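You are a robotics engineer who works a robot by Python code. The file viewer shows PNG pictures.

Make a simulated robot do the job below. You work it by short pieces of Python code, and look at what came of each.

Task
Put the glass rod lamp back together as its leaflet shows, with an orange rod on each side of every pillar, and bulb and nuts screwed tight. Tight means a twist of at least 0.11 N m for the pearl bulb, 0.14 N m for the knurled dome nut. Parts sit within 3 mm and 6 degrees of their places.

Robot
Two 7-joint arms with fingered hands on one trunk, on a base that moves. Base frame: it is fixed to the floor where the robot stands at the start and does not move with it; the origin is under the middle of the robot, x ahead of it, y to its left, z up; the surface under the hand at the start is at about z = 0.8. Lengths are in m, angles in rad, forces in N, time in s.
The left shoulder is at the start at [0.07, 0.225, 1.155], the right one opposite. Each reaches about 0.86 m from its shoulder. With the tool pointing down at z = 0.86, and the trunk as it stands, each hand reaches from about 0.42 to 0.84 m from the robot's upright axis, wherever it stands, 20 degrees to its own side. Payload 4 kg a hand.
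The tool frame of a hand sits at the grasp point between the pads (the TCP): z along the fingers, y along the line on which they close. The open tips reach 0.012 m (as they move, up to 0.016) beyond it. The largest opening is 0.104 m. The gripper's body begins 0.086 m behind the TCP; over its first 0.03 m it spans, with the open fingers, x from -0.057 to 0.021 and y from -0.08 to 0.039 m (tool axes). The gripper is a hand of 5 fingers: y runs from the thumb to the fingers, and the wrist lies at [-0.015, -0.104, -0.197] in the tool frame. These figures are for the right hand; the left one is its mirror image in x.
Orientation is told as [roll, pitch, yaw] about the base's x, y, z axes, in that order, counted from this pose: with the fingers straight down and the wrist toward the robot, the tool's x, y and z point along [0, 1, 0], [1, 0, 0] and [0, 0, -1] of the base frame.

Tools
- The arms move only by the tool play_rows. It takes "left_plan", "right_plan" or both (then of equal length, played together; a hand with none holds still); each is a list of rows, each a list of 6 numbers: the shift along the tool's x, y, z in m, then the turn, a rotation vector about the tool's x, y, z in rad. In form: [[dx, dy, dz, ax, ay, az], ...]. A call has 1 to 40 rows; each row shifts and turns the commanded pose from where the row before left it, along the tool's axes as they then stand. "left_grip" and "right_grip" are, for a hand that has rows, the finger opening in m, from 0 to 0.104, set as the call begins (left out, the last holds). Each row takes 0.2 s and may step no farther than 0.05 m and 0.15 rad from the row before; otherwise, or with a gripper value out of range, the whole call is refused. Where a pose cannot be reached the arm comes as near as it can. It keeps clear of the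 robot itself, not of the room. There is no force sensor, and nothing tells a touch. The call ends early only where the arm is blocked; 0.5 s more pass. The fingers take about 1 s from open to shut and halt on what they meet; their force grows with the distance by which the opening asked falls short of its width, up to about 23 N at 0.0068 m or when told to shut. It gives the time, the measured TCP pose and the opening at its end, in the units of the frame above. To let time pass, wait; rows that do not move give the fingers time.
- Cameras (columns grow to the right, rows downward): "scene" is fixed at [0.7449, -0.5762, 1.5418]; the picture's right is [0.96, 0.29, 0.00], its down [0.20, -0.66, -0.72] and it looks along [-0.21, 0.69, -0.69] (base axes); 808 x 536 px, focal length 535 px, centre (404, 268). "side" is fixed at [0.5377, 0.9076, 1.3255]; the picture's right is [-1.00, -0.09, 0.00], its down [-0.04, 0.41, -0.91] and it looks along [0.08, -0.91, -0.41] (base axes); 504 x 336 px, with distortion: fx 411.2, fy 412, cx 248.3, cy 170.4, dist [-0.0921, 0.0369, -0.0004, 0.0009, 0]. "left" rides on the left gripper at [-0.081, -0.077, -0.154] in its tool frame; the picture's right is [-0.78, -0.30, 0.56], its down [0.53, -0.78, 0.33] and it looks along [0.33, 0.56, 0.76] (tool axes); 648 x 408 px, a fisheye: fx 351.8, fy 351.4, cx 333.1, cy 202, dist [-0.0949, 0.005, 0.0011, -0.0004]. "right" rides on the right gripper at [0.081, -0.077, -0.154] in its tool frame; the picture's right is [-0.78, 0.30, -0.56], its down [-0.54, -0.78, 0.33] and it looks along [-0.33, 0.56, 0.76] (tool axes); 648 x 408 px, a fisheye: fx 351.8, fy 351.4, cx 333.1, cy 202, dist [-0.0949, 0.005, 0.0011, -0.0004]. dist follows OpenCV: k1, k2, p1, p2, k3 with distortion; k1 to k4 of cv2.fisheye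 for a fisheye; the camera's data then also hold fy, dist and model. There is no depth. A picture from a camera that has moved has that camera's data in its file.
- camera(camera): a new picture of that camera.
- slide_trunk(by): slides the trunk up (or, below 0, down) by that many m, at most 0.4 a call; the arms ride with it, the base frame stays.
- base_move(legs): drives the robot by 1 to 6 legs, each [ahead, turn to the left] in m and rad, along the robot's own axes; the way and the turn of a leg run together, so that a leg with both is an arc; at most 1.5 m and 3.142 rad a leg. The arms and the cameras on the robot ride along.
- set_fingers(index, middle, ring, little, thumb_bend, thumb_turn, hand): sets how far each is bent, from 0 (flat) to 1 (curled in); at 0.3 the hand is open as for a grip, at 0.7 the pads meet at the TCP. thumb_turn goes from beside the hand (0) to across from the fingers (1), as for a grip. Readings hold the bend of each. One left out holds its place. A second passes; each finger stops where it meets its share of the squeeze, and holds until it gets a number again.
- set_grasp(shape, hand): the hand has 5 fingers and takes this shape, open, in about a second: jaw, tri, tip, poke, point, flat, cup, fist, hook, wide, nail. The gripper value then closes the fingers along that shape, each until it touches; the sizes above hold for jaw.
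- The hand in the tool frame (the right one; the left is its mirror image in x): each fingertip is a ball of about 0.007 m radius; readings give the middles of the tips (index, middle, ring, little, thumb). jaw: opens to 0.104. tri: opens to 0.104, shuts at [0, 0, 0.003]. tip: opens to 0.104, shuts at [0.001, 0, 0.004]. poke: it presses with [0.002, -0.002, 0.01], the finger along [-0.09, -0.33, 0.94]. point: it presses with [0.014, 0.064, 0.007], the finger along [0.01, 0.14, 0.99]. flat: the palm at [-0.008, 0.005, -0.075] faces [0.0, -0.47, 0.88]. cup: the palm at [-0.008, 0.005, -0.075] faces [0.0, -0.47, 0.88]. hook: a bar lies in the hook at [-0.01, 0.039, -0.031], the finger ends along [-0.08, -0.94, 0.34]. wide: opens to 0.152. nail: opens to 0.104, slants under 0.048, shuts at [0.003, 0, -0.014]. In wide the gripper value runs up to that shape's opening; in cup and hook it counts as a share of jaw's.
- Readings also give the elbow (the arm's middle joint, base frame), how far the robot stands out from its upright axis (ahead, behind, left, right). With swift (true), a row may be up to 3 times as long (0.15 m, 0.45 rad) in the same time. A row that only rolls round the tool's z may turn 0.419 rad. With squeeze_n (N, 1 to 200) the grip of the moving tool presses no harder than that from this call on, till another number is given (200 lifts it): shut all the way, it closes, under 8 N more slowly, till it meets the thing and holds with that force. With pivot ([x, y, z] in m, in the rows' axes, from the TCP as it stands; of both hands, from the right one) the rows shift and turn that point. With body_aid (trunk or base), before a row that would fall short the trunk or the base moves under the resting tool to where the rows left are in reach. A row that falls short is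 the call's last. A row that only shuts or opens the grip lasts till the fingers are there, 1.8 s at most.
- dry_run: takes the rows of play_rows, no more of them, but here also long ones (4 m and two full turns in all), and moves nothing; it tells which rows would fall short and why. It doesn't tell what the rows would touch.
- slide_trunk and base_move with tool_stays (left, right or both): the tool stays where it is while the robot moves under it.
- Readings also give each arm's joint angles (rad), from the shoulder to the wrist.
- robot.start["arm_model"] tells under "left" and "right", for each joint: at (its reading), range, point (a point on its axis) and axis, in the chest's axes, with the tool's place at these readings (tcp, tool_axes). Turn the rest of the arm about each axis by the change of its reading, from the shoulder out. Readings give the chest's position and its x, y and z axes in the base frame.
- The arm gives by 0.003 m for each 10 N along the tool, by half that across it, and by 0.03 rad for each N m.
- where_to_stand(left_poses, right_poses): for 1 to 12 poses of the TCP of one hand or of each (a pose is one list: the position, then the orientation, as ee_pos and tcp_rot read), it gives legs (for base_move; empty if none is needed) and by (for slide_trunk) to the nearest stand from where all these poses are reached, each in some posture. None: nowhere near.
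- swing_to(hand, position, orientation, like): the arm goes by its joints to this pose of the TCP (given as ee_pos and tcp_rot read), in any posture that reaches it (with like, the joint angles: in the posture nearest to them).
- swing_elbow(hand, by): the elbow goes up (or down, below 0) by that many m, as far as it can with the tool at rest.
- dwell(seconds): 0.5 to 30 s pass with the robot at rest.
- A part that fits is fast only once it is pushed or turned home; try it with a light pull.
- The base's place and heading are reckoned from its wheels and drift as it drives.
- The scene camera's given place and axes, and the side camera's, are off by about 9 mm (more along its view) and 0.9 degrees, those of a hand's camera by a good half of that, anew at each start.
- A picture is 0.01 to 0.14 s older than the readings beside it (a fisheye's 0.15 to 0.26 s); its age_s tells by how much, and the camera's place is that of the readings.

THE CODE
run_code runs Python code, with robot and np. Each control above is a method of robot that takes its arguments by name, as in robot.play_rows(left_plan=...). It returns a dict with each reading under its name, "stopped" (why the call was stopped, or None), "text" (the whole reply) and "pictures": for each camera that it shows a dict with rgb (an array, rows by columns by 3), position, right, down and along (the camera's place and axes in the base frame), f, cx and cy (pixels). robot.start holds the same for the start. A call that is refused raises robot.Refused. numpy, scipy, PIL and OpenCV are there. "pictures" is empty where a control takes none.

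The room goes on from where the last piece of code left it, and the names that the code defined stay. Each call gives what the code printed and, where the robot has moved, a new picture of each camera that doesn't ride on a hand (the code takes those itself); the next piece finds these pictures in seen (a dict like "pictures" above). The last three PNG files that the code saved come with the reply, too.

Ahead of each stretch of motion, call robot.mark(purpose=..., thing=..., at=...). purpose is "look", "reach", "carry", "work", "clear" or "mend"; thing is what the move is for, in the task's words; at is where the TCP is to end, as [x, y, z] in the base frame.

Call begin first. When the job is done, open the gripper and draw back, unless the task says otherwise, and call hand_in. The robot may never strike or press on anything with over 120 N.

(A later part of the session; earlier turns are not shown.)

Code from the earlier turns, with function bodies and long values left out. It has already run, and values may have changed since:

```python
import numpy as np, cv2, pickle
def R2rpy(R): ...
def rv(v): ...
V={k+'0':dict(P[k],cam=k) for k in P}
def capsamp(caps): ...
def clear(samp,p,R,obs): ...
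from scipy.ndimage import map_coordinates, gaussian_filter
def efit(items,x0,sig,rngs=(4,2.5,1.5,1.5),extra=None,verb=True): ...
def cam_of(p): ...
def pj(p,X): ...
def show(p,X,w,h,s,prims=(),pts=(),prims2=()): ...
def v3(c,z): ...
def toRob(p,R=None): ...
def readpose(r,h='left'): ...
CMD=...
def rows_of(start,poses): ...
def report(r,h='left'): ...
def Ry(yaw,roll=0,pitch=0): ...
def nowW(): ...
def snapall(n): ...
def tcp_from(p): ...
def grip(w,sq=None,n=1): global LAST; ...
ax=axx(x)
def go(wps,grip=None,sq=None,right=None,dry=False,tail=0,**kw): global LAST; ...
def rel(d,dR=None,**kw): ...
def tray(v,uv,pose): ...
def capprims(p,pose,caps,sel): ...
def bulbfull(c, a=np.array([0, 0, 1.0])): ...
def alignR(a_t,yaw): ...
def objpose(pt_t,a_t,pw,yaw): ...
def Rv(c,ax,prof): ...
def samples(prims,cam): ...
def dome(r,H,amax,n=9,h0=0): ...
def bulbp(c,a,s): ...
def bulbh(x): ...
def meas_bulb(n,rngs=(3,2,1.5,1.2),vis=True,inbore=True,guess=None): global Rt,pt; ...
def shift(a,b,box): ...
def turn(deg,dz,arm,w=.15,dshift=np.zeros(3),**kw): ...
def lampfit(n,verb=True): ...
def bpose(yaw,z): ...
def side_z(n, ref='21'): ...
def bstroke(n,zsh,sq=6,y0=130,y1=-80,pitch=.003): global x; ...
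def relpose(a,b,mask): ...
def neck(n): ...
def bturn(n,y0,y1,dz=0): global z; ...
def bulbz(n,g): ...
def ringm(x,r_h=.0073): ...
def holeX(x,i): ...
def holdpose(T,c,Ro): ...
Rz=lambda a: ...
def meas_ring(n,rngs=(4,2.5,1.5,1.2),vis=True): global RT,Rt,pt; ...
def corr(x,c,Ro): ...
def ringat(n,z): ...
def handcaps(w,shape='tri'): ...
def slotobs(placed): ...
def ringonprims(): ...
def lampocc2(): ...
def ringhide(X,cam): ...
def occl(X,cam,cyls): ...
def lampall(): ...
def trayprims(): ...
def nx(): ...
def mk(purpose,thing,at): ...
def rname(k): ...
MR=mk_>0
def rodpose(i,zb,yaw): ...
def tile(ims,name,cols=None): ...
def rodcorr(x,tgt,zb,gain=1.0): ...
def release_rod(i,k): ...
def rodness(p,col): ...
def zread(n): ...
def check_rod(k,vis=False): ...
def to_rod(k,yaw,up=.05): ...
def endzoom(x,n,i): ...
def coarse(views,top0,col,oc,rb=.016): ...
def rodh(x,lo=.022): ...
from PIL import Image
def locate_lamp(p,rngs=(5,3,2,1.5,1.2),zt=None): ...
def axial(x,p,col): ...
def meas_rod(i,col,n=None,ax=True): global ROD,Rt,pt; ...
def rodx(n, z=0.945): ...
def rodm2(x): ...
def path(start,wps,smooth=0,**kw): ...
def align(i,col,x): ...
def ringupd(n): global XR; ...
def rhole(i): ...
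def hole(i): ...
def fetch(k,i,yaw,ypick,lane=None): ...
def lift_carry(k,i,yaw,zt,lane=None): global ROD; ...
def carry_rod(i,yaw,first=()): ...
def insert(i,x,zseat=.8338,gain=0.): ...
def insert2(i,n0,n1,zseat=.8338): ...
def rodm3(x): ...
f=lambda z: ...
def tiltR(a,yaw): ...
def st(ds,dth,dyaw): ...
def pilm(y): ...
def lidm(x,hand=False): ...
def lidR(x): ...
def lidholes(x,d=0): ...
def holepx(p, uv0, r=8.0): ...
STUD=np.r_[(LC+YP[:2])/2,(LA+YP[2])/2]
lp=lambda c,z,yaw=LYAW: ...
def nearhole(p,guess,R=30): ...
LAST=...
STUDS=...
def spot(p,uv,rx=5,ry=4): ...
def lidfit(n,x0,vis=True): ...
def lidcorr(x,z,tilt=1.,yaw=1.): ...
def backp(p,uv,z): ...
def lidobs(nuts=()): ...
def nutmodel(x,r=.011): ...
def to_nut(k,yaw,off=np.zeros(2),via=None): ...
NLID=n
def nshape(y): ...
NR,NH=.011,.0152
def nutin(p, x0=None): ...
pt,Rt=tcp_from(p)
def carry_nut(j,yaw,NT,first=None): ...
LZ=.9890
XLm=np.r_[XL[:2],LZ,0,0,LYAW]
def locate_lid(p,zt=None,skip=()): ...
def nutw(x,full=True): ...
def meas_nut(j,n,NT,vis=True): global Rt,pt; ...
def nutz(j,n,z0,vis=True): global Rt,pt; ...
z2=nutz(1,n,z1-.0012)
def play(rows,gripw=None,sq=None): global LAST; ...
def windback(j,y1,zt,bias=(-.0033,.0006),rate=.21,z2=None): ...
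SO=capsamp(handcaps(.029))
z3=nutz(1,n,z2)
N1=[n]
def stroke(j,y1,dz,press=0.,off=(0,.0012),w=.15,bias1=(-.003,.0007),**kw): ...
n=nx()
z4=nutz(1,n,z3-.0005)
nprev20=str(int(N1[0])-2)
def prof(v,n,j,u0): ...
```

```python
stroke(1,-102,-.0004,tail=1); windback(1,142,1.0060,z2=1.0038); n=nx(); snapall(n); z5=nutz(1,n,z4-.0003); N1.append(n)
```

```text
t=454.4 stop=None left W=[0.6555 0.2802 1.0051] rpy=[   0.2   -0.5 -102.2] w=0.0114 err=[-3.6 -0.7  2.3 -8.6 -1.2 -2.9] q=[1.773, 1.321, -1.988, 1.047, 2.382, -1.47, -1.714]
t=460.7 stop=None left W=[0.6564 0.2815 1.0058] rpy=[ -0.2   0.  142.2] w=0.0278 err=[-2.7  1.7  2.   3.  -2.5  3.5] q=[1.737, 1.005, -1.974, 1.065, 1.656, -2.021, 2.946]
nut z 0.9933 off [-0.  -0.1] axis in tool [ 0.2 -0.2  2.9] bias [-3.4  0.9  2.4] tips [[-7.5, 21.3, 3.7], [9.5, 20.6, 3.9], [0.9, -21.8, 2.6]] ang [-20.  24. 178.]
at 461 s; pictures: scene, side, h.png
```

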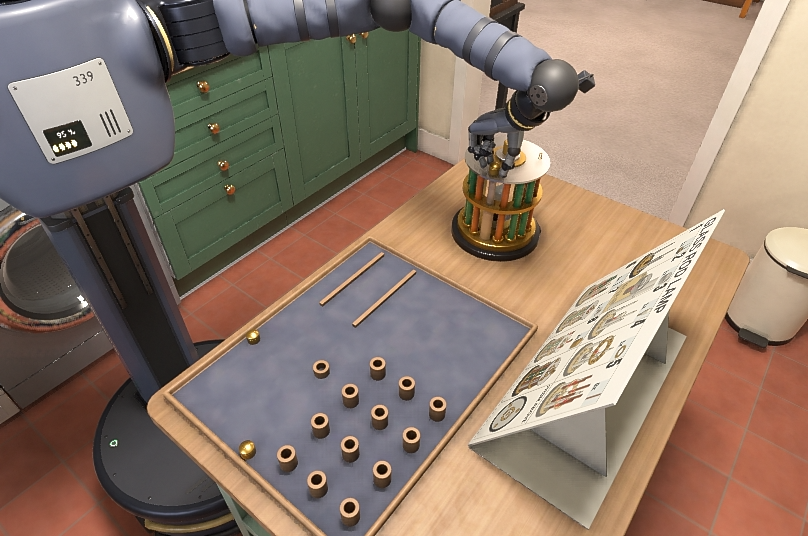

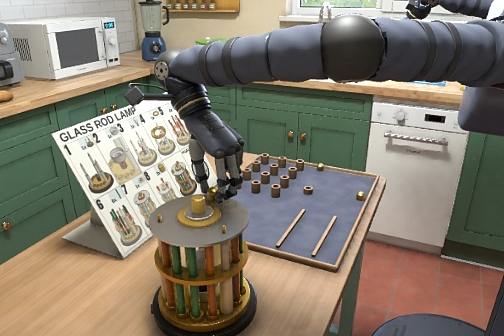

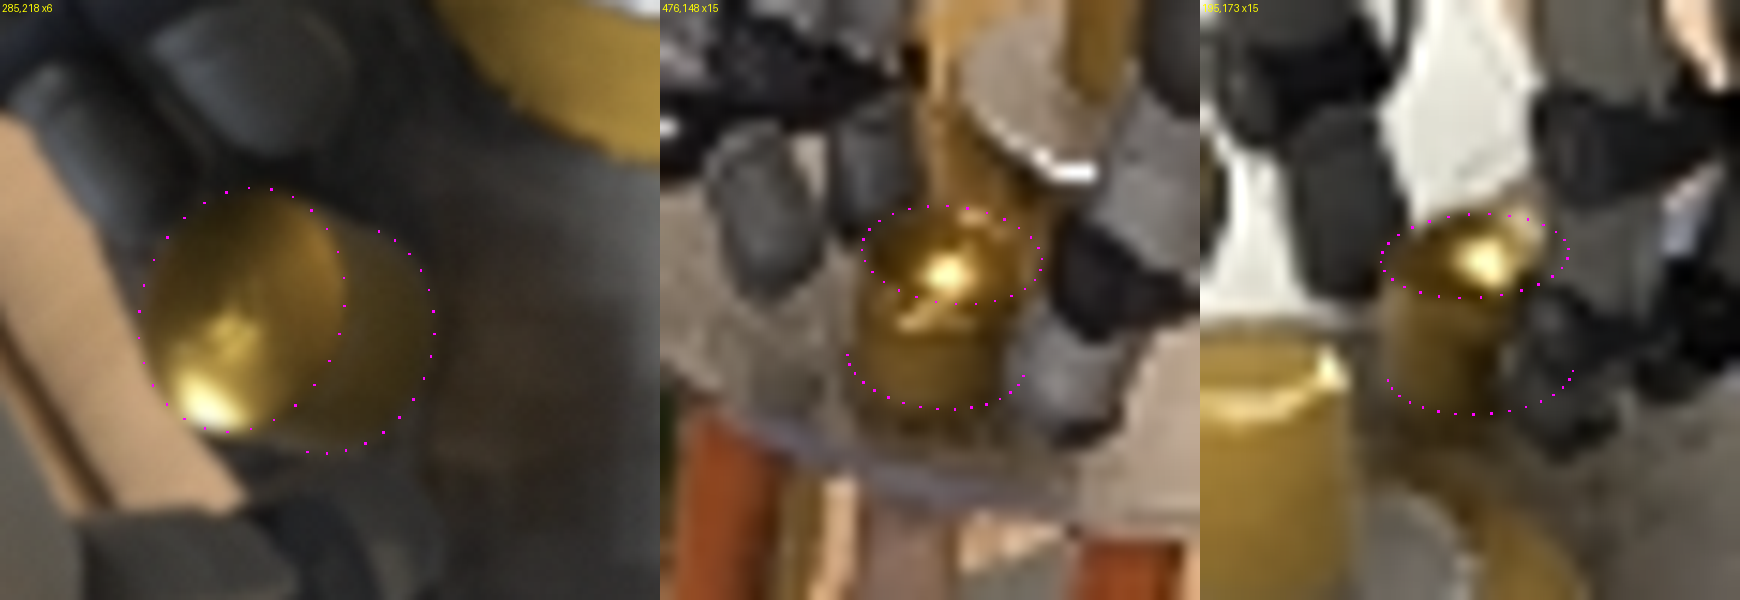

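```python
def hl(j,n,z):
    out=[]
    for v in ('scene','side'):
        p=V[v+n]; uv=pj(p,v3(STUDS[j],z+.0155)[None])[0]; x0,y0=int(uv[0])-3,int(uv[1])-3; g=p['rgb'][y0:y0+7,x0:x0+7].astype(float).sum(2); k=np.unravel_index(cv2.GaussianBlur(g,(0,0),.7).argmax(),g.shape)
        x0,y0=x0+k[1]-2,y0+k[0]-2; g=p['rgb'][y0:y0+5,x0:x0+5].astype(float).sum(2); w=np.maximum(g-.55*g.max(),0); yy,xx=np.mgrid[:5,:5]
        out.append(np.round([(w*xx).sum()/w.sum()+x0+.5,(w*yy).sum()/w.sum()+y0+.5],2).tolist())
    return out
print([hl(1,k,.9925) for k in (N1[0],N1[2])])
def cycle(j,y1,y0,zc,dz=-.0009,sq=10):
    grip(0,sq); r=stroke(j,y1,dz,press=.0005,tail=1); print('   tips',np.round(1000*np.array(r['left_fingertips'])[[0,1,4]],1).tolist())
    windback(j,y0,max(zc+.002,1.0048),z2=zc); n=nx(); snapall(n); return n
n=cycle(1,-102,142,1.003); N1.append(n); print(hl(1,n,.9917)); nutz(1,n,.9917)
```

```text
[[[495.1, 165.93], [213.82, 190.06]], [[495.25, 166.38], [214.29, 190.37]]]
t=462.2 stop=None left W=[0.6549 0.2811 1.006 ] rpy=[ -0.3  -0.  142. ] w=0.0159 err=[-4.2  1.3  2.2  4.4 -2.3  0.5] q=[1.737, 1.004, -1.976, 1.065, 1.656, -2.019, 2.946]
  tips [[-0.009, 0.0118, 0.0039], [0.0076, 0.0123, 0.0036], [0.0256, -0.0073, -0.0593], [0.0362, -0.0065, -0.0649], [0.0001, -0.016, 0.002]] [0.67, 0.66, 0.98, 0.99, 0.62, 1.0]
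t=469.0 stop=None left W=[0.6561 0.28   1.0054] rpy=[   0.5   -0.2 -101.9] w=0.0159 err=[-3.  -0.9  3.  -5.  -8.2  2.1] q=[1.82, 1.325, -2.039, 1.061, 2.389, -1.456, -1.71]
   tips [[-8.0, 13.7, 3.2], [9.8, 12.9, 4.1], [-0.3, -15.1, 2.0]]
t=475.4 stop=None left W=[0.6556 0.2813 1.006 ] rpy=[ -0.1   0.1 142.1] w=0.0292 err=[-3.5  1.5  3.  -0.  -1.4  1.5] q=[1.705, 1.007, -1.941, 1.061, 1.639, -2.018, 2.943]
[[495.02, 166.53], [213.94, 190.64]]
nut z 0.9925 off [-0.  -0.1] axis in tool [ 1.6 -0.8  3.5] bias [-3.   2.3  3. ] tips [[-8.6, 22.1, 4.1], [9.1, 22.2, 3.9], [0.2, -22.0, 3.1]] ang [-24.  18. 184.]
at 475 s; pictures: scene, side, h.png
```

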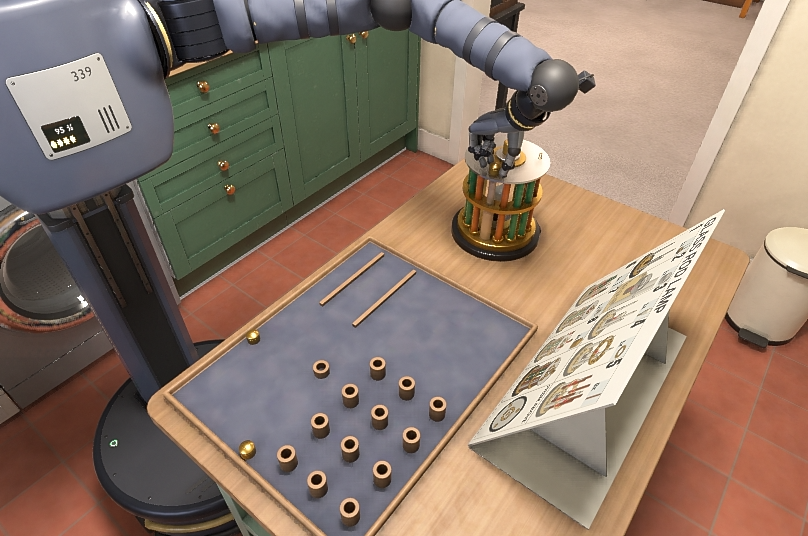

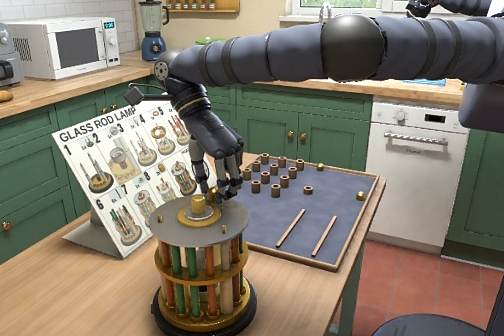

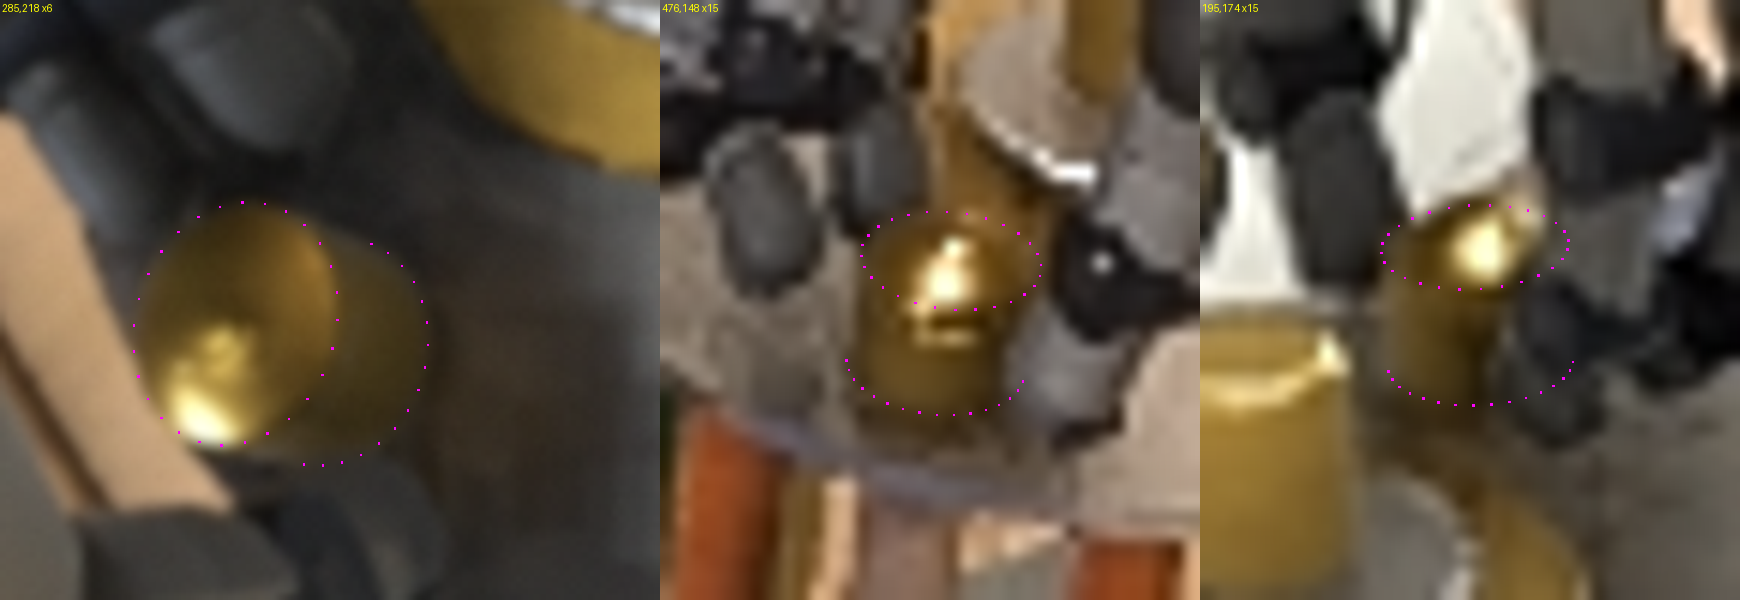

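```python
def rollrows(deg,rate=.21):
    tot=np.radians(deg); m=int(np.ceil(abs(tot)/rate))+1; wt=np.ones(m); wt[0]=wt[-1]=.5
    return [[0.,0.,0.,0.,0.,float(-tot*w_/wt.sum())] for w_ in wt]
def tipstate(r):
    T=np.array(r['left_fingertips'])[[0,1,4]]; return np.round(1000*T,1).tolist()
def yawnow(): return np.degrees(R2rpy(nowW()[1])[2])
def cycle(j,y1,y0,zc,press=.001,sq=10):
    grip(0,sq); r=play([[0.,0.,press,0.,0.,0.]]+rollrows(y1-yawnow())); print('   tips',tipstate(r))
    windback(j,y0,max(zc+.002,1.0045),z2=zc,bias=(-.0031,.0012)); n=nx(); snapall(n); return n
n=cycle(1,-102,142,1.0022); N1.append(n); print(hl(1,n,.991)); nutz(1,n,.991)
```

```text
t=477.1 stop=None left W=[0.6556 0.2818 1.0063] rpy=[ -0.1   0.1 142. ] w=0.0144 err=[-3.5  2.   3.3 -0.  -1.4  0.5] q=[1.705, 1.009, -1.941, 1.061, 1.639, -2.018, 2.943]
  tips [[-0.0083, 0.0109, 0.0039], [0.0084, 0.0115, 0.0042], [0.0251, -0.0067, -0.0596], [0.036, -0.009, -0.0651], [-0.0001, -0.0181, 0.003]] [0.66, 0.66, 0.98, 0.99, 0.62, 1.0]
t=482.1 stop=None left W=[0.6553 0.2802 1.0047] rpy=[   0.2   -0.  -102.2] w=0.0142 err=[-3.8  0.4  2.7 -0.8 -3.  -2.9] q=[1.749, 1.325, -1.963, 1.056, 2.368, -1.459, -1.709]
   tips [[-9.0, 13.0, 3.4], [8.1, 13.2, 4.0], [0.2, -15.8, 1.8]]
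t=488.5 stop=None left W=[0.6561 0.2813 1.0052] rpy=[ -0.2   0.1 142. ] w=0.0287 err=[-2.8  2.1  3.   1.7 -4.1  0.5] q=[1.765, 0.991, -2.058, 1.061, 1.702, -1.977, 2.943]
[[494.93, 167.02], [214.39, 190.7]]
nut z 0.9919 off [ 0.  -0.1] axis in tool [ 0.5 -0.2  3.5] bias [-3.   1.8  3.2] tips [[-9.0, 21.0, 3.9], [8.4, 21.6, 4.2], [-0.6, -22.2, 2.3]] ang [-24.  20. 183.]
at 488 s; pictures: scene, side, h.png
```

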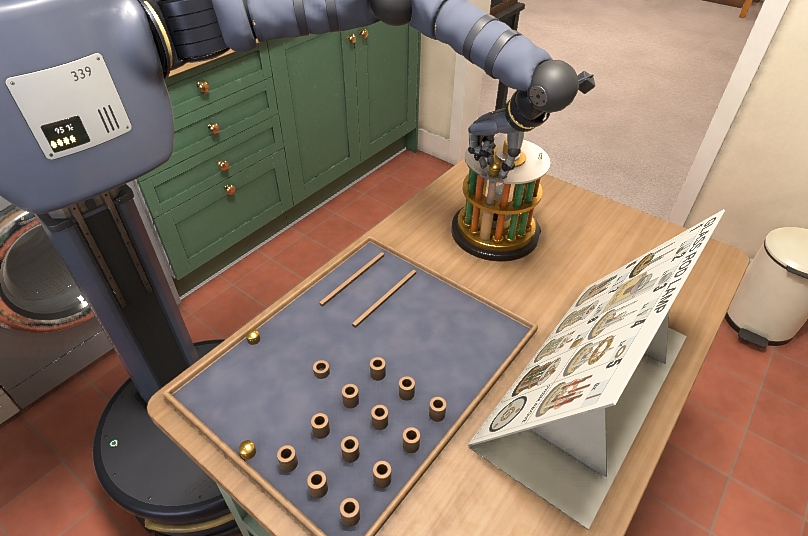

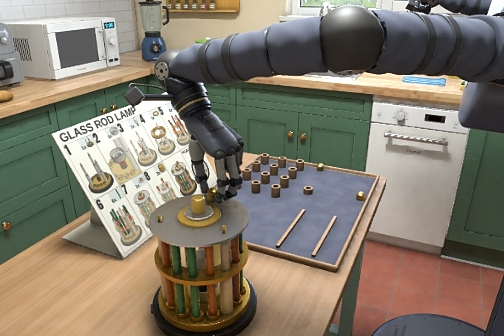

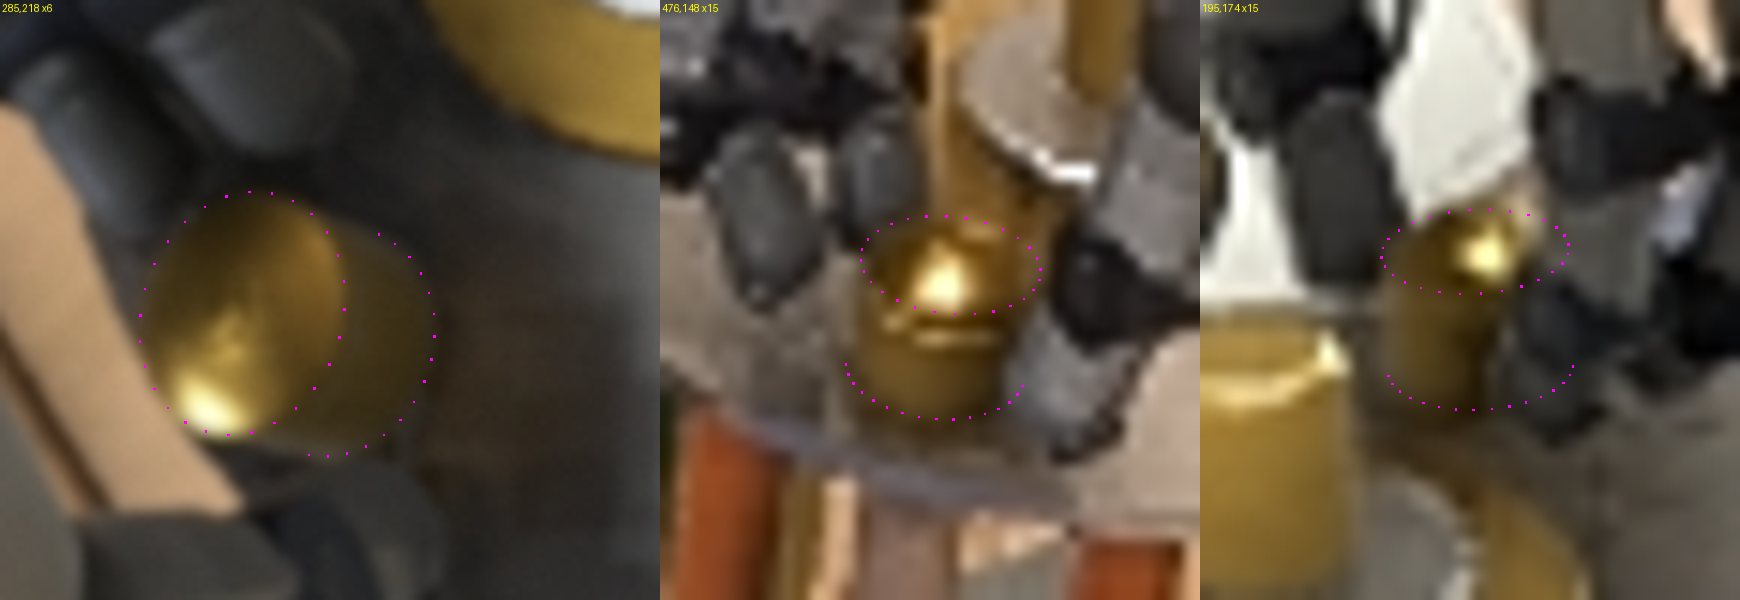

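```python
def cycle(j,y1,y0,zc,press=.001,sq=10,bias=(-.0031,.0012)):
    grip(0,sq); r=play([[0.,0.,press,0.,0.,0.]]+rollrows(y1-yawnow(),.25)); print('   tips',tipstate(r))
    windback(j,y0,max(zc+.002,1.004),z2=zc,bias=bias,rate=.27); n=nx(); snapall(n); return n
n=cycle(1,-102,142,1.0014); N1.append(n); print(hl(1,n,.9907)); nutz(1,n,.9907)
```

```text
t=489.6 stop=None left W=[0.6558 0.2818 1.0048] rpy=[ -0.1   0.  141.9] w=0.0156 err=[-3.1  2.6  2.6  1.4 -1.3 -1.5] q=[1.765, 0.991, -2.056, 1.063, 1.7, -1.977, 2.943]
  tips [[-0.009, 0.0127, 0.0043], [0.0087, 0.0136, 0.0042], [0.0243, -0.0069, -0.0546], [0.0361, -0.0079, -0.0616], [0.0002, -0.0173, 0.0025]] [0.65, 0.64, 0.95, 0.96, 0.62, 1.0]
t=494.0 stop=None left W=[0.6559 0.2807 1.0053] rpy=[   0.4   -0.4 -102.3] w=0.0163 err=[-3.   1.5  4.1 -7.6 -5.6 -4.9] q=[1.808, 1.321, -2.042, 1.056, 2.396, -1.452, -1.724]
   tips [[-8.1, 13.5, 4.0], [8.4, 12.7, 3.0], [-0.1, -16.3, 2.3]]
t=499.3 stop=None left W=[0.6567 0.2801 1.0043] rpy=[ -0.2   0.  142. ] w=0.0272 err=[-2.2  0.9  2.9  2.2 -1.9 -0.5] q=[1.724, 0.998, -1.995, 1.058, 1.669, -1.991, 2.944]
[[494.93, 167.56], [213.84, 191.08]]
nut z 0.9914 off [-0.  -0.1] axis in tool [ 1.1 -0.5  3. ] bias [-2.8  2.4  3. ] tips [[-7.6, 20.8, 4.4], [8.0, 20.9, 4.3], [0.1, -20.9, 2.5]] ang [-22.  18. 183.]
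at 499 s; pictures: scene, side, h.png
```

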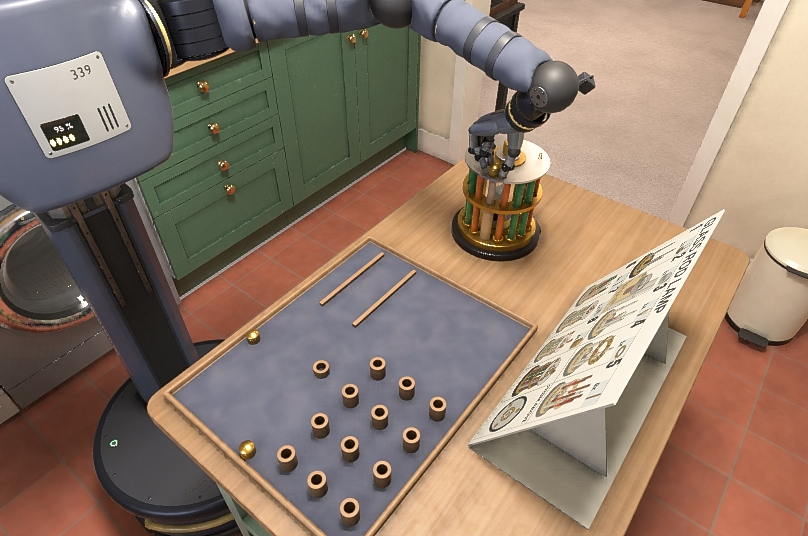

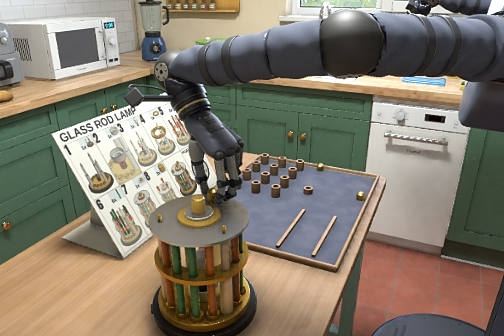

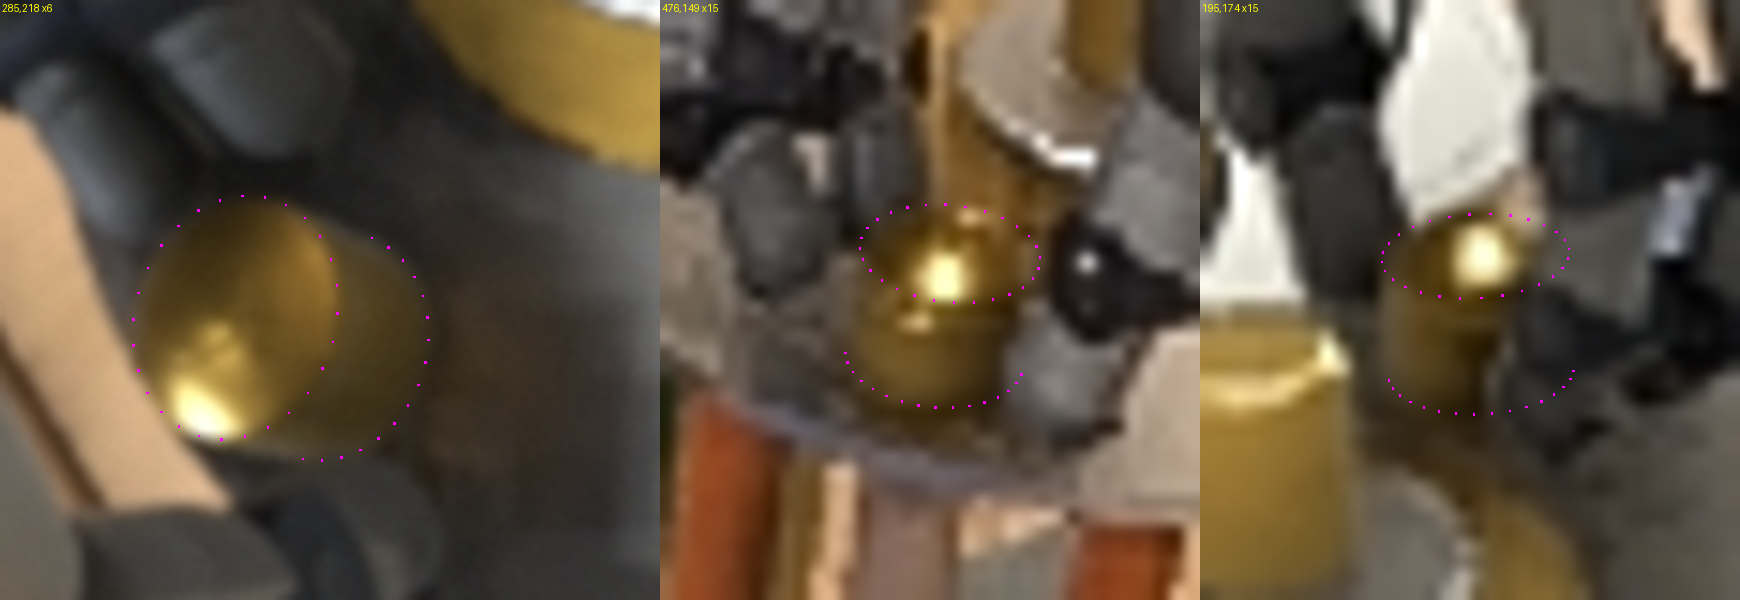

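```python
def lag(r):
    T=np.array(r['left_fingertips'])[[0,1,4]]*1000
    d=(T[0,:2]+T[1,:2])/2-T[2,:2]; e=T[1,:2]-T[0,:2]
    return round(np.degrees(np.arctan2(d[0],d[1])),1),round(-np.degrees(np.arctan2(e[1],e[0])),1)
def segs(y1,step=41,press=.0008,lim=8):
    first=True
    while yawnow()>y1+1:
        d=max(-step,y1-yawnow()); r=play(([[0.,0.,press,0.,0.,0.]] if first and press else [])+rollrows(d,.25)); first=False
        l=lag(r); print('   lag',l,tipstate(r))
        if l[0]>lim: return True
    return False
r=grip(0,10); print(lag(r)); locked=segs(-102); print(locked)
```

```text
t=500.4 stop=None left W=[0.6574 0.2807 1.0035] rpy=[ -0.2   0.1 141.9] w=0.015 err=[-1.5  1.5  2.1  0.9 -3.5 -1.5] q=[1.724, 0.998, -1.995, 1.059, 1.669, -1.99, 2.944]
  tips [[-0.0096, 0.0132, 0.0032], [0.0095, 0.0146, 0.0043], [0.0248, -0.0072, -0.0577], [0.0355, -0.0076, -0.0632], [-0.0002, -0.0143, 0.0026]] [0.65, 0.65, 0.96, 0.97, 0.64, 1.0]
(np.float64(0.3), np.float64(-4.2))
t=501.9 stop=None left W=[0.6561 0.2796 1.0039] rpy=[  0.    0.2 100.9] w=0.0133 err=[-2.8  0.4  3.3 -4.1 -0.8 -0.9] q=[1.857, 1.126, -2.098, 1.461, 1.344, -1.841, 2.501]
   lag (np.float64(0.8), np.float64(0.4)) [[-8.5, 12.6, 3.8], [7.7, 12.5, 4.8], [-0.8, -15.4, 3.3]]
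t=503.1 stop=None left W=[0.6557 0.2795 1.0037] rpy=[ 0.1 -0.3 60.1] w=0.0133 err=[-3.2  0.3  3.1  5.5 -2.2  1.7] q=[1.916, 1.339, -2.1, 1.778, 1.004, -1.616, 1.974]
   lag (np.float64(0.8), np.float64(0.4)) [[-8.5, 12.6, 3.8], [7.7, 12.5, 4.8], [-0.8, -15.4, 3.3]]
t=504.3 stop=None left W=[0.6556 0.2798 1.0036] rpy=[ 0.2 -0.5 19.2] w=0.0132 err=[-3.3  0.6  3.   5.2 -6.6  3.3] q=[1.918, 1.588, -2.04, 1.906, 0.902, -1.208, 1.267]
   lag (np.float64(-0.2), np.float64(0.4)) [[-8.5, 12.6, 3.8], [7.7, 12.5, 4.8], [-0.3, -14.8, 2.8]]
t=505.5 stop=None left W=[0.655  0.282  1.0041] rpy=[ -0.   -0.2 -22. ] w=0.0117 err=[-3.9  2.8  3.5 -1.7 -3.7  0.9] q=[1.955, 1.698, -2.03, 1.766, 1.382, -0.864, 0.209]
   lag (np.float64(-1.4), np.float64(-4.2)) [[-8.5, 12.6, 3.8], [8.0, 13.8, 3.9], [0.4, -13.9, 2.7]]
t=506.6 stop=None left W=[0.656  0.2808 1.0038] rpy=[  0.1  -0.2 -63. ] w=0.0114 err=[-2.9  1.6  3.2 -2.  -3.2 -0.6] q=[1.951, 1.573, -2.063, 1.436, 2.101, -1.028, -0.953]
   lag (np.float64(-1.1), np.float64(-5.2)) [[-8.5, 12.6, 3.8], [9.0, 14.2, 4.5], [0.8, -14.0, 3.5]]
t=507.8 stop=None left W=[0.6567 0.2833 1.003 ] rpy=[   0.2    0.1 -101.9] w=0.0139 err=[-2.2  4.   2.4  0.9 -4.4  1.1] q=[1.81, 1.318, -2.051, 1.054, 2.4, -1.445, -1.721]
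   lag (np.float64(-0.5), np.float64(2.2)) [[-8.7, 13.2, 3.4], [9.6, 12.5, 3.6], [0.7, -15.0, 3.5]]
False
at 508 s; pictures: scene, side
```

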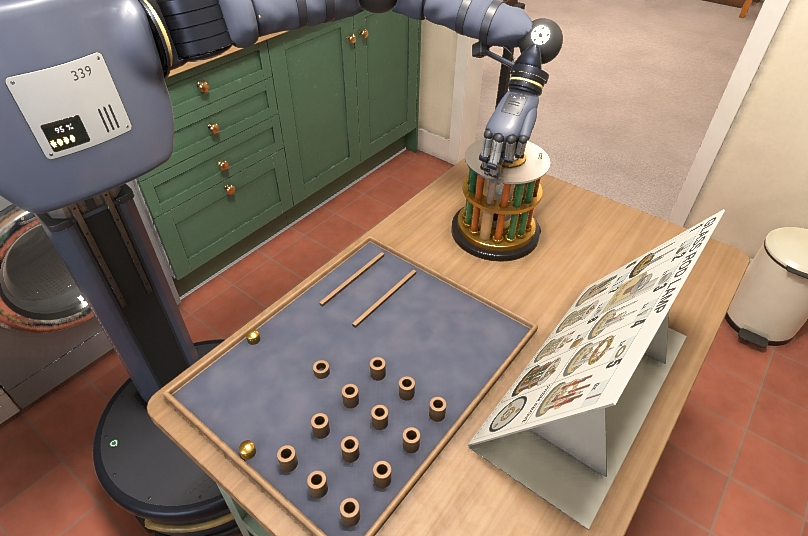

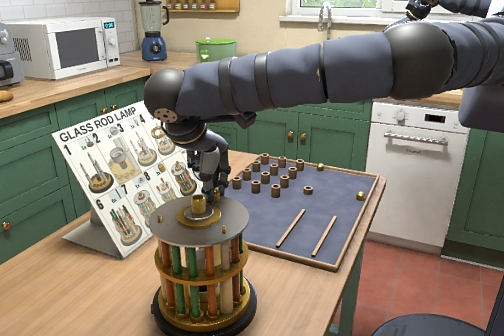

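```python
windback(1,142,1.0035,z2=1.0008,bias=(-.0029,.0016),rate=.27); n=nx(); snapall(n); N1.append(n); print(hl(1,n,.990)); nutz(1,n,.990)
r=grip(0,10); print(lag(r)); locked=segs(-102,press=.0006); print(locked)
```

```text
t=513.3 stop=None left W=[0.6558 0.281  1.0043] rpy=[ -0.1   0.  141.7] w=0.0296 err=[-2.9  2.2  3.5  0.6 -0.6 -4.5] q=[1.747, 0.998, -2.028, 1.068, 1.686, -1.983, 2.944]
[[495.07, 167.83], [213.95, 191.52]]
nut z 0.9903 off [-0. -0.] axis in tool [-0.2 -0.8  3.6] bias [-3.6  1.9  3. ] tips [[-8.8, 21.3, 3.8], [7.6, 22.8, 3.8], [0.0, -22.5, 2.8]] ang [-21.  18. 179.]
t=514.7 stop=None left W=[0.6545 0.2813 1.0044] rpy=[ -0.1   0.  141.6] w=0.0142 err=[-4.2  2.5  3.6  0.6 -0.6 -6.5] q=[1.747, 1.0, -2.028, 1.068, 1.684, -1.983, 2.943]
  tips [[-0.01, 0.0106, 0.0043], [0.0098, 0.0113, 0.0037], [0.025, -0.0073, -0.0584], [0.0364, -0.0085, -0.0654], [0.0005, -0.0184, 0.0032]] [0.67, 0.67, 0.97, 0.98, 0.62, 1.0]
(np.float64(-1.2), np.float64(-2.0))
t=516.1 stop=None left W=[0.6548 0.2818 1.004 ] rpy=[  0.1   0.1 100.9] w=0.013 err=[-3.9  3.   3.8 -2.3  0.6 -0.9] q=[1.834, 1.129, -2.073, 1.459, 1.335, -1.848, 2.499]
   lag (np.float64(2.4), np.float64(9.5)) [[-8.7, 12.8, 4.2], [8.6, 9.9, 4.2], [-1.2, -16.6, 3.6]]
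t=517.3 stop=None left W=[0.6553 0.282  1.0038] rpy=[-0.1 -0.  59.8] w=0.0136 err=[-3.4  3.2  3.6  0.2 -1.4 -4.3] q=[1.892, 1.349, -2.073, 1.782, 0.995, -1.611, 1.965]
   lag (np.float64(2.4), np.float64(9.5)) [[-8.7, 12.8, 4.2], [8.6, 9.9, 4.2], [-1.2, -16.6, 3.6]]
t=518.6 stop=None left W=[0.6579 0.2827 1.0022] rpy=[ 0.2 -0.5 18.8] w=0.014 err=[-0.8  3.8  2.   5.2 -6.7 -3.7] q=[1.899, 1.588, -2.014, 1.904, 0.906, -1.211, 1.255]
   lag (np.float64(2.7), np.float64(9.7)) [[-8.7, 12.8, 4.2], [9.5, 9.7, 2.9], [-0.9, -16.7, 1.7]]
t=519.7 stop=None left W=[0.6587 0.2846 1.0021] rpy=[  0.4  -0.3 -21.8] w=0.0127 err=[-0.   5.7  1.9  5.  -8.6  3.9] q=[1.861, 1.689, -1.944, 1.763, 1.382, -0.853, 0.215]
   lag (np.float64(-7.1), np.float64(19.6)) [[-8.8, 13.3, 4.0], [8.9, 7.0, 2.8], [3.1, -14.4, 2.3]]
t=520.9 stop=None left W=[0.661  0.2828 1.003 ] rpy=[  0.6  -0.5 -62.7] w=0.0104 err=[  2.3   3.9   2.8  -2.4 -13.4   4.5] q=[1.829, 1.571, -1.944, 1.431, 2.103, -1.012, -0.96]
   lag (np.float64(-7.0), np.float64(33.2)) [[-10.1, 15.2, 4.9], [9.0, 2.7, 1.0], [2.3, -14.2, 2.2]]
t=522.3 stop=None left W=[0.6623 0.2796 1.0048] rpy=[   0.9    0.1 -101.5] w=0.0071 err=[  3.6   0.7   4.6  -1.4 -15.1   8.1] q=[1.819, 1.319, -2.054, 1.059, 2.396, -1.431, -1.714]
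   lag (np.float64(-0.1), np.float64(38.0)) [[-10.1, 15.2, 4.9], [9.2, 0.1, 1.0], [-0.4, -15.4, 3.0]]
False
at 522 s; pictures: scene, side, h.png
```

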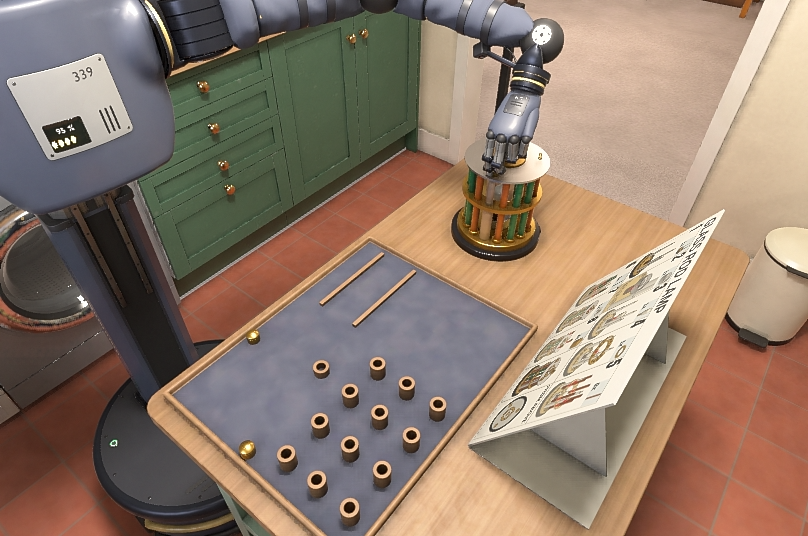

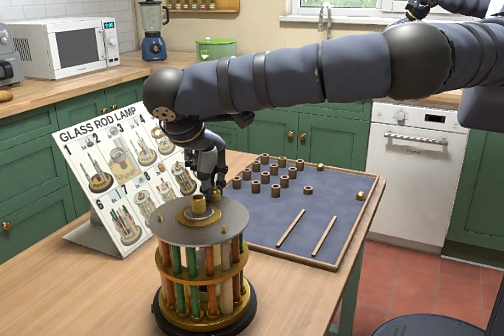

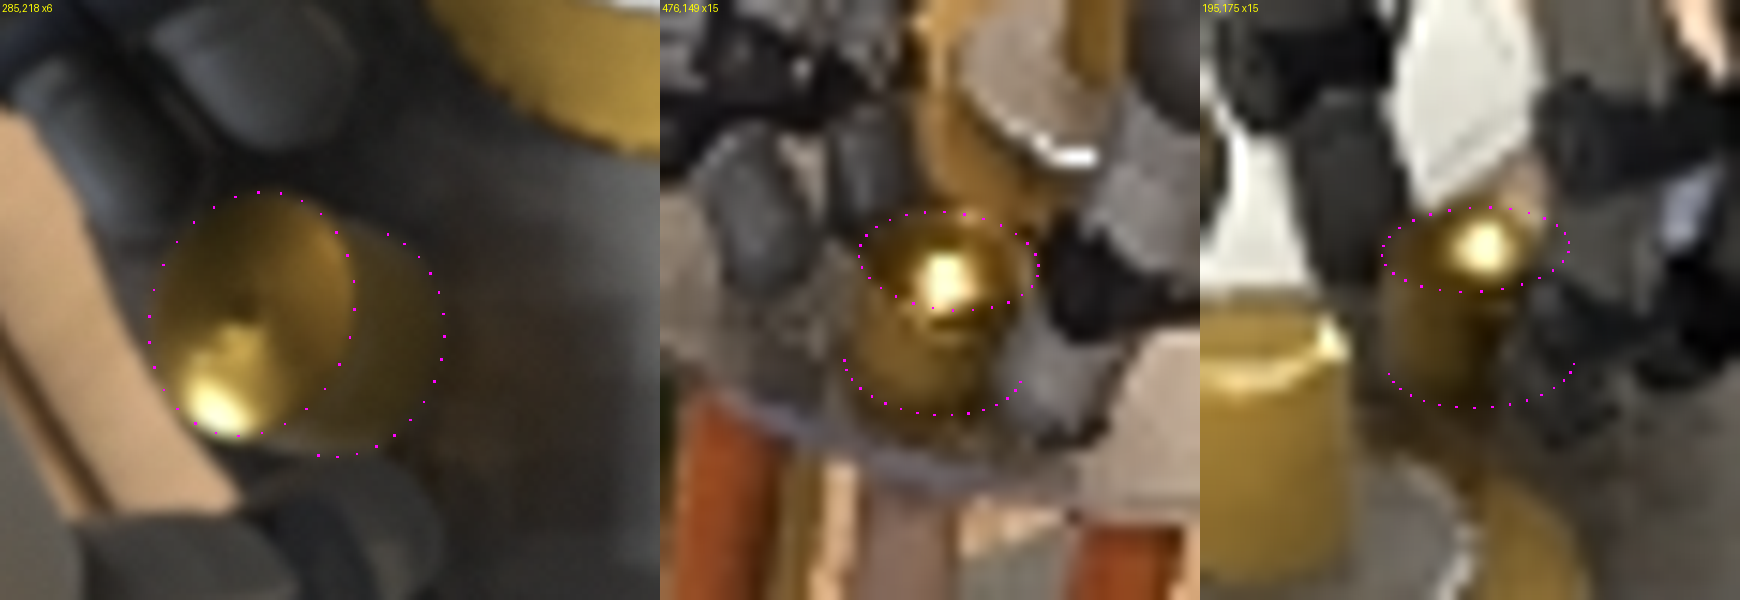

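```python
n=nx(); snapall(n); NA=n; print(hl(1,n,.9895)); nutz(1,n,.9895); print(LAST['left_bend']); print(LAST['text'][:1500])
y,sd=efit([(V[v+n],(lambda y,q=V[v+n]:(*cam_of(q),lidm(y))),None) for v in ('side','scene')],XLm,[.003]*3+[.05,.05,.0001],(3,2,1.5,1.2)); print(1000*(y[:2]-STUD[:2]),y[2],np.degrees(y[3:5])); lampfit(n)
print(shift(V['scene'+NLID],V['scene'+n],(455,225,540,262)),shift(V['side'+NLID],V['side'+n],(150,295,260,335)))
Image.fromarray(V['left'+n]['rgb']).resize((1296,816),Image.LANCZOS).save('l.png')
```

```text
[[496.28, 162.18], [214.94, 191.9]]
nut z 0.9888 off [-0.1 -0.1] axis in tool [-4.3  1.2  4.6] bias [1.5 1.9 3.3] tips [[-10.1, 15.2, 4.9], [9.2, 0.1, 1.0], [-0.4, -15.4, 3.0]] ang [-22.  95. 167.]
[0.62, 0.72, 1.0, 1.0, 0.65, 1.0]
clock: 522.3
left_ee_pos: [0.6683, 0.2733, 1.0011]
left_tcp_rot: [0.015, 0.002, -1.778]
left_gripper_width: 0.0071
left_shape: tri
left_bend: [0.62, 0.72, 1.0, 1.0, 0.65, 1.0]
left_fingertips: [[-0.0101, 0.0152, 0.0049], [0.0092, 0.0001, 0.001], [0.0253, -0.004, -0.0665], [0.0371, -0.0047, -0.0711], [-0.0004, -0.0154, 0.003]]
left_joint angles: [1.819, 1.319, -2.054, 1.059, 2.396, -1.431, -1.714]
left_elbow: [0.3897, 0.4081, 1.2488]
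right_ee_pos: [0.1671, -0.5701, 1.1195]
right_tcp_rot: [-0.001, 0.009, -0.708]
right_gripper_width: 0.1038
right_shape: jaw
right_bend: [0.3, 0.3, 0.3, 0.3, 0.3, 0.97]
right_fingertips: [[0.0051, 0.0583, 0.002], [-0.0109, 0.0591, 0.0041], [-0.027, 0.0594, -0.0001], [-0.0428, 0.0573, -0.0187], [0.0009, -0.0598, 0.0013]]
right_joint angles: [1.272, 1.784, -1.009, 2.239, 1.356, -1.267, 0.764]
right_elbow: [-0.228, -0.5028, 1.262]
left joints allow a turn about the tool's z of: [1.396, -4.363]
trunk travel left (down, up): [-0.73, 0.21]
robot x, y, heading: [-0.0017, -0.0012, -0.471]
stands out: [0.538, 0.27, 0.709, 0.62]
chest position: [0.003, -0.0009, 1.2361]
chest axes: [[0.8935, -0.4491, -0.0022], [0.4491, 0.8935, -0.0005], [0.0022, -0.0006, 1.0]]
  fit [(74, 0.24), (71, 0.27)]
[ 0.5659 -0.7405] 0.9893481860126222 [0.1408 0.2489]
lamp moved by [-0.4 -0.2] mm -0.54 deg
(array([-0.38,  0.14]), 0.99) (array([ 0.26, -0.18]), 0.992)
at 522 s; pictures: h.png, l.png
```

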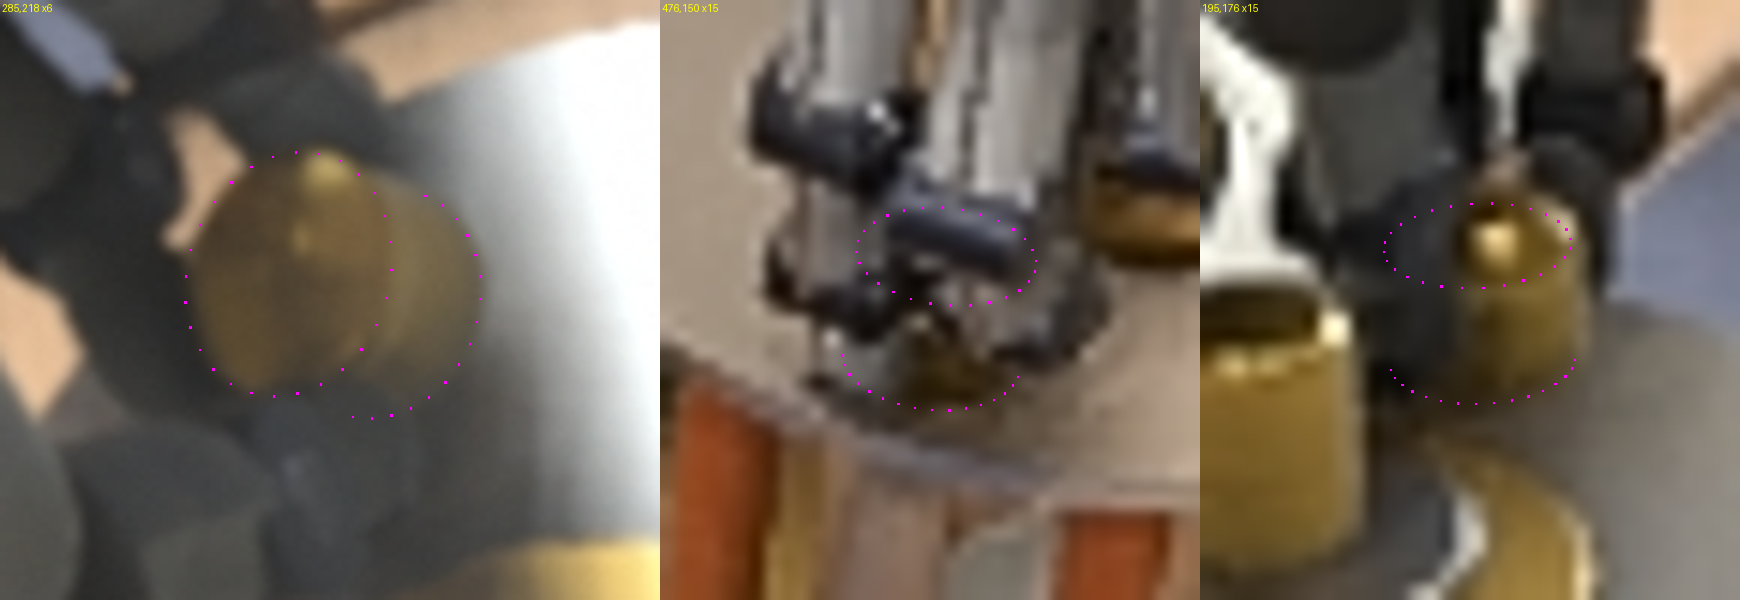

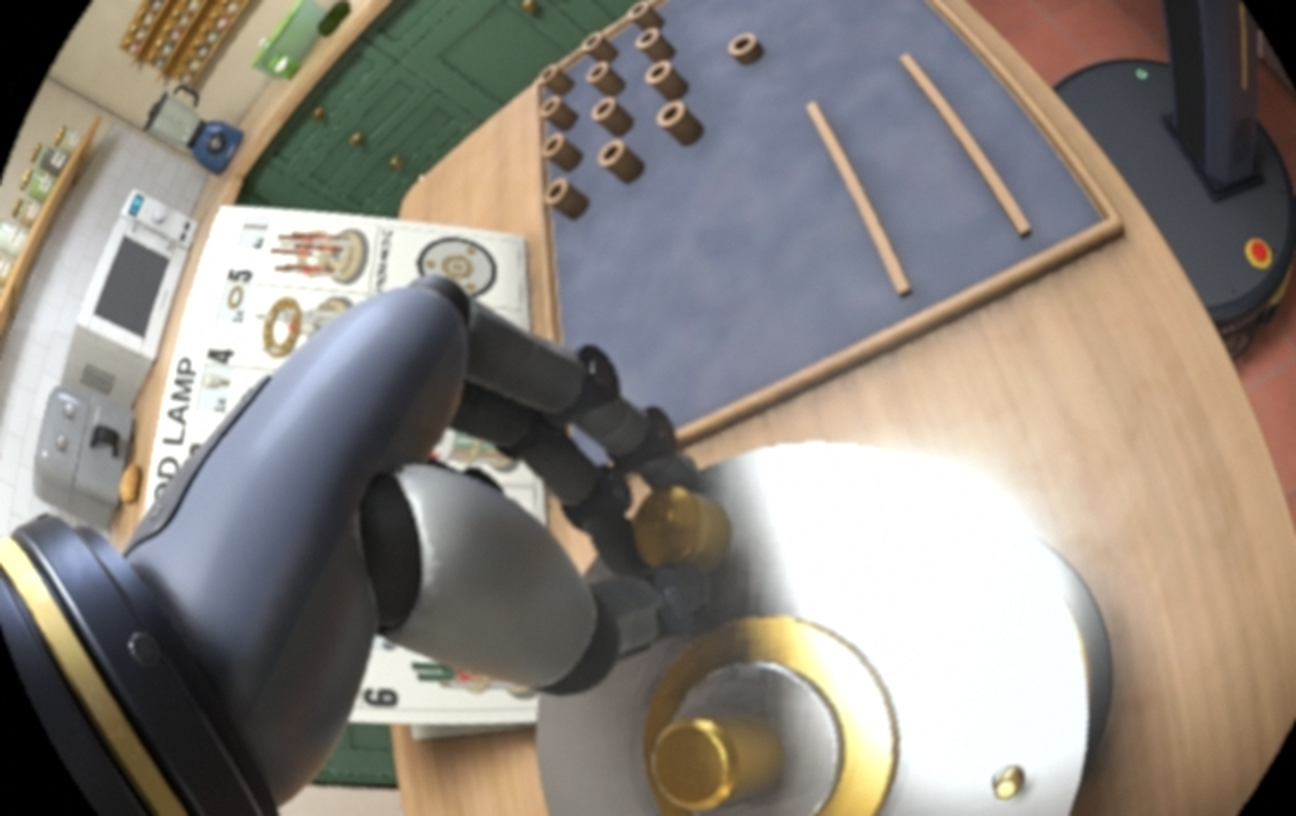

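```python
def nuttool(j,n,z=LZ,vis=True):
    # nut axis in the tool frame, from the hand picture; height from the lid
    global pt,Rt
    p=V['left'+n]; p['mask']=MR; dx=locate_lid(p,zread(n)+.0005,skip=(j,)); pt,Rt=tcp_from(p); q=dict(p,mask=None); s_=STUDS[j][:2]
    md=lambda x:nutw(np.r_[s_+x[:2],z,0,0])
    x,sd=efit([(q,lambda x:(*cam_of(q),md(x)),None)],np.zeros(2),[.002,.002],(4,3,2,1.5,1.2),verb=False)
    T=np.array(LAST['left_fingertips'])[[0,1,4]]; c=(v3(s_+x,z+.01)-pt)@Rt; ang=np.degrees(np.arctan2(T[:,0]-c[0],T[:,1]-c[1]))%360
    print('nut off stud',np.round(1000*x,1),'axis in tool',np.round(1000*c,1),'bias',np.round(1000*(pt-nowW()[0]),1),'tips',np.round(1000*T,1).tolist(),'ang',np.round((ang+90)%360-90),'dist',np.round(1000*np.linalg.norm(T[:,:2]-c[:2],axis=1),1),'yaw',round(np.degrees(R2rpy(Rt)[2]),2),round(yawnow(),2))
    if vis:
        pr=md(x); tile([show(q,(340,262),120,110,6,pr),show(V['scene'+n],v3(s_,z+.008),36,40,15),show(V['side'+n],v3(s_,z+.008),36,40,15)],'h.png')
    return c
mk('work','knurled dome nut',v3(STUDS[1],1.003))
pc,Rc_=nowW(); y0=yawnow(); q=v3(STUDS[1][:2]+[-.0008,-.0004]+np.array([.003,-.0016]),1.0030)
rows=[list(map(float,r_)) for r_ in rows_of(CMD['left'],[toRob(pc,Rc_),toRob(pc,Rc_),toRob(q,Ry(y0))])]+rollrows(55-y0,.25)+[[.002,0.,.001,0.,0.,0.],[.0018,0.,.001,0.,0.,0.],[0.]*6,[0.]*6]
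play(rows,.030,14); n=nx(); snapall(n); c=nuttool(1,n); lampfit(n); print(hl(1,n,.989))
print(shift(V['scene'+NLID],V['scene'+n],(455,225,540,262)),shift(V['side'+NLID],V['side'+n],(150,295,260,335)))
```

```text
t=527.8 stop=None left W=[0.6526 0.2824 1.0034] rpy=[-0.1  0.1 55.1] w=0.0312 err=[-2.3  1.8  2.4 -2.4  0.3  1. ] q=[1.78, 1.398, -1.936, 1.822, 0.946, -1.597, 1.881]
nut off stud [-0.9  0.8] axis in tool [-3.7  0.7  4.2] bias [-3.4  2.2  2.2] tips [[-8.8, 21.8, 4.2], [8.9, 21.0, 3.1], [0.4, -22.5, 3.4]] ang [-13.  32. 170.] dist [21.7 23.9 23.5] yaw 55.17 55.0
lamp moved by [-0.3 -0.3] mm -0.51 deg
[[494.31, 168.13], [214.01, 191.89]]
(array([-0.56,  0.22]), 0.954) (array([ 0.39, -0.14]), 0.964)
at 528 s; pictures: scene, side, h.png
```

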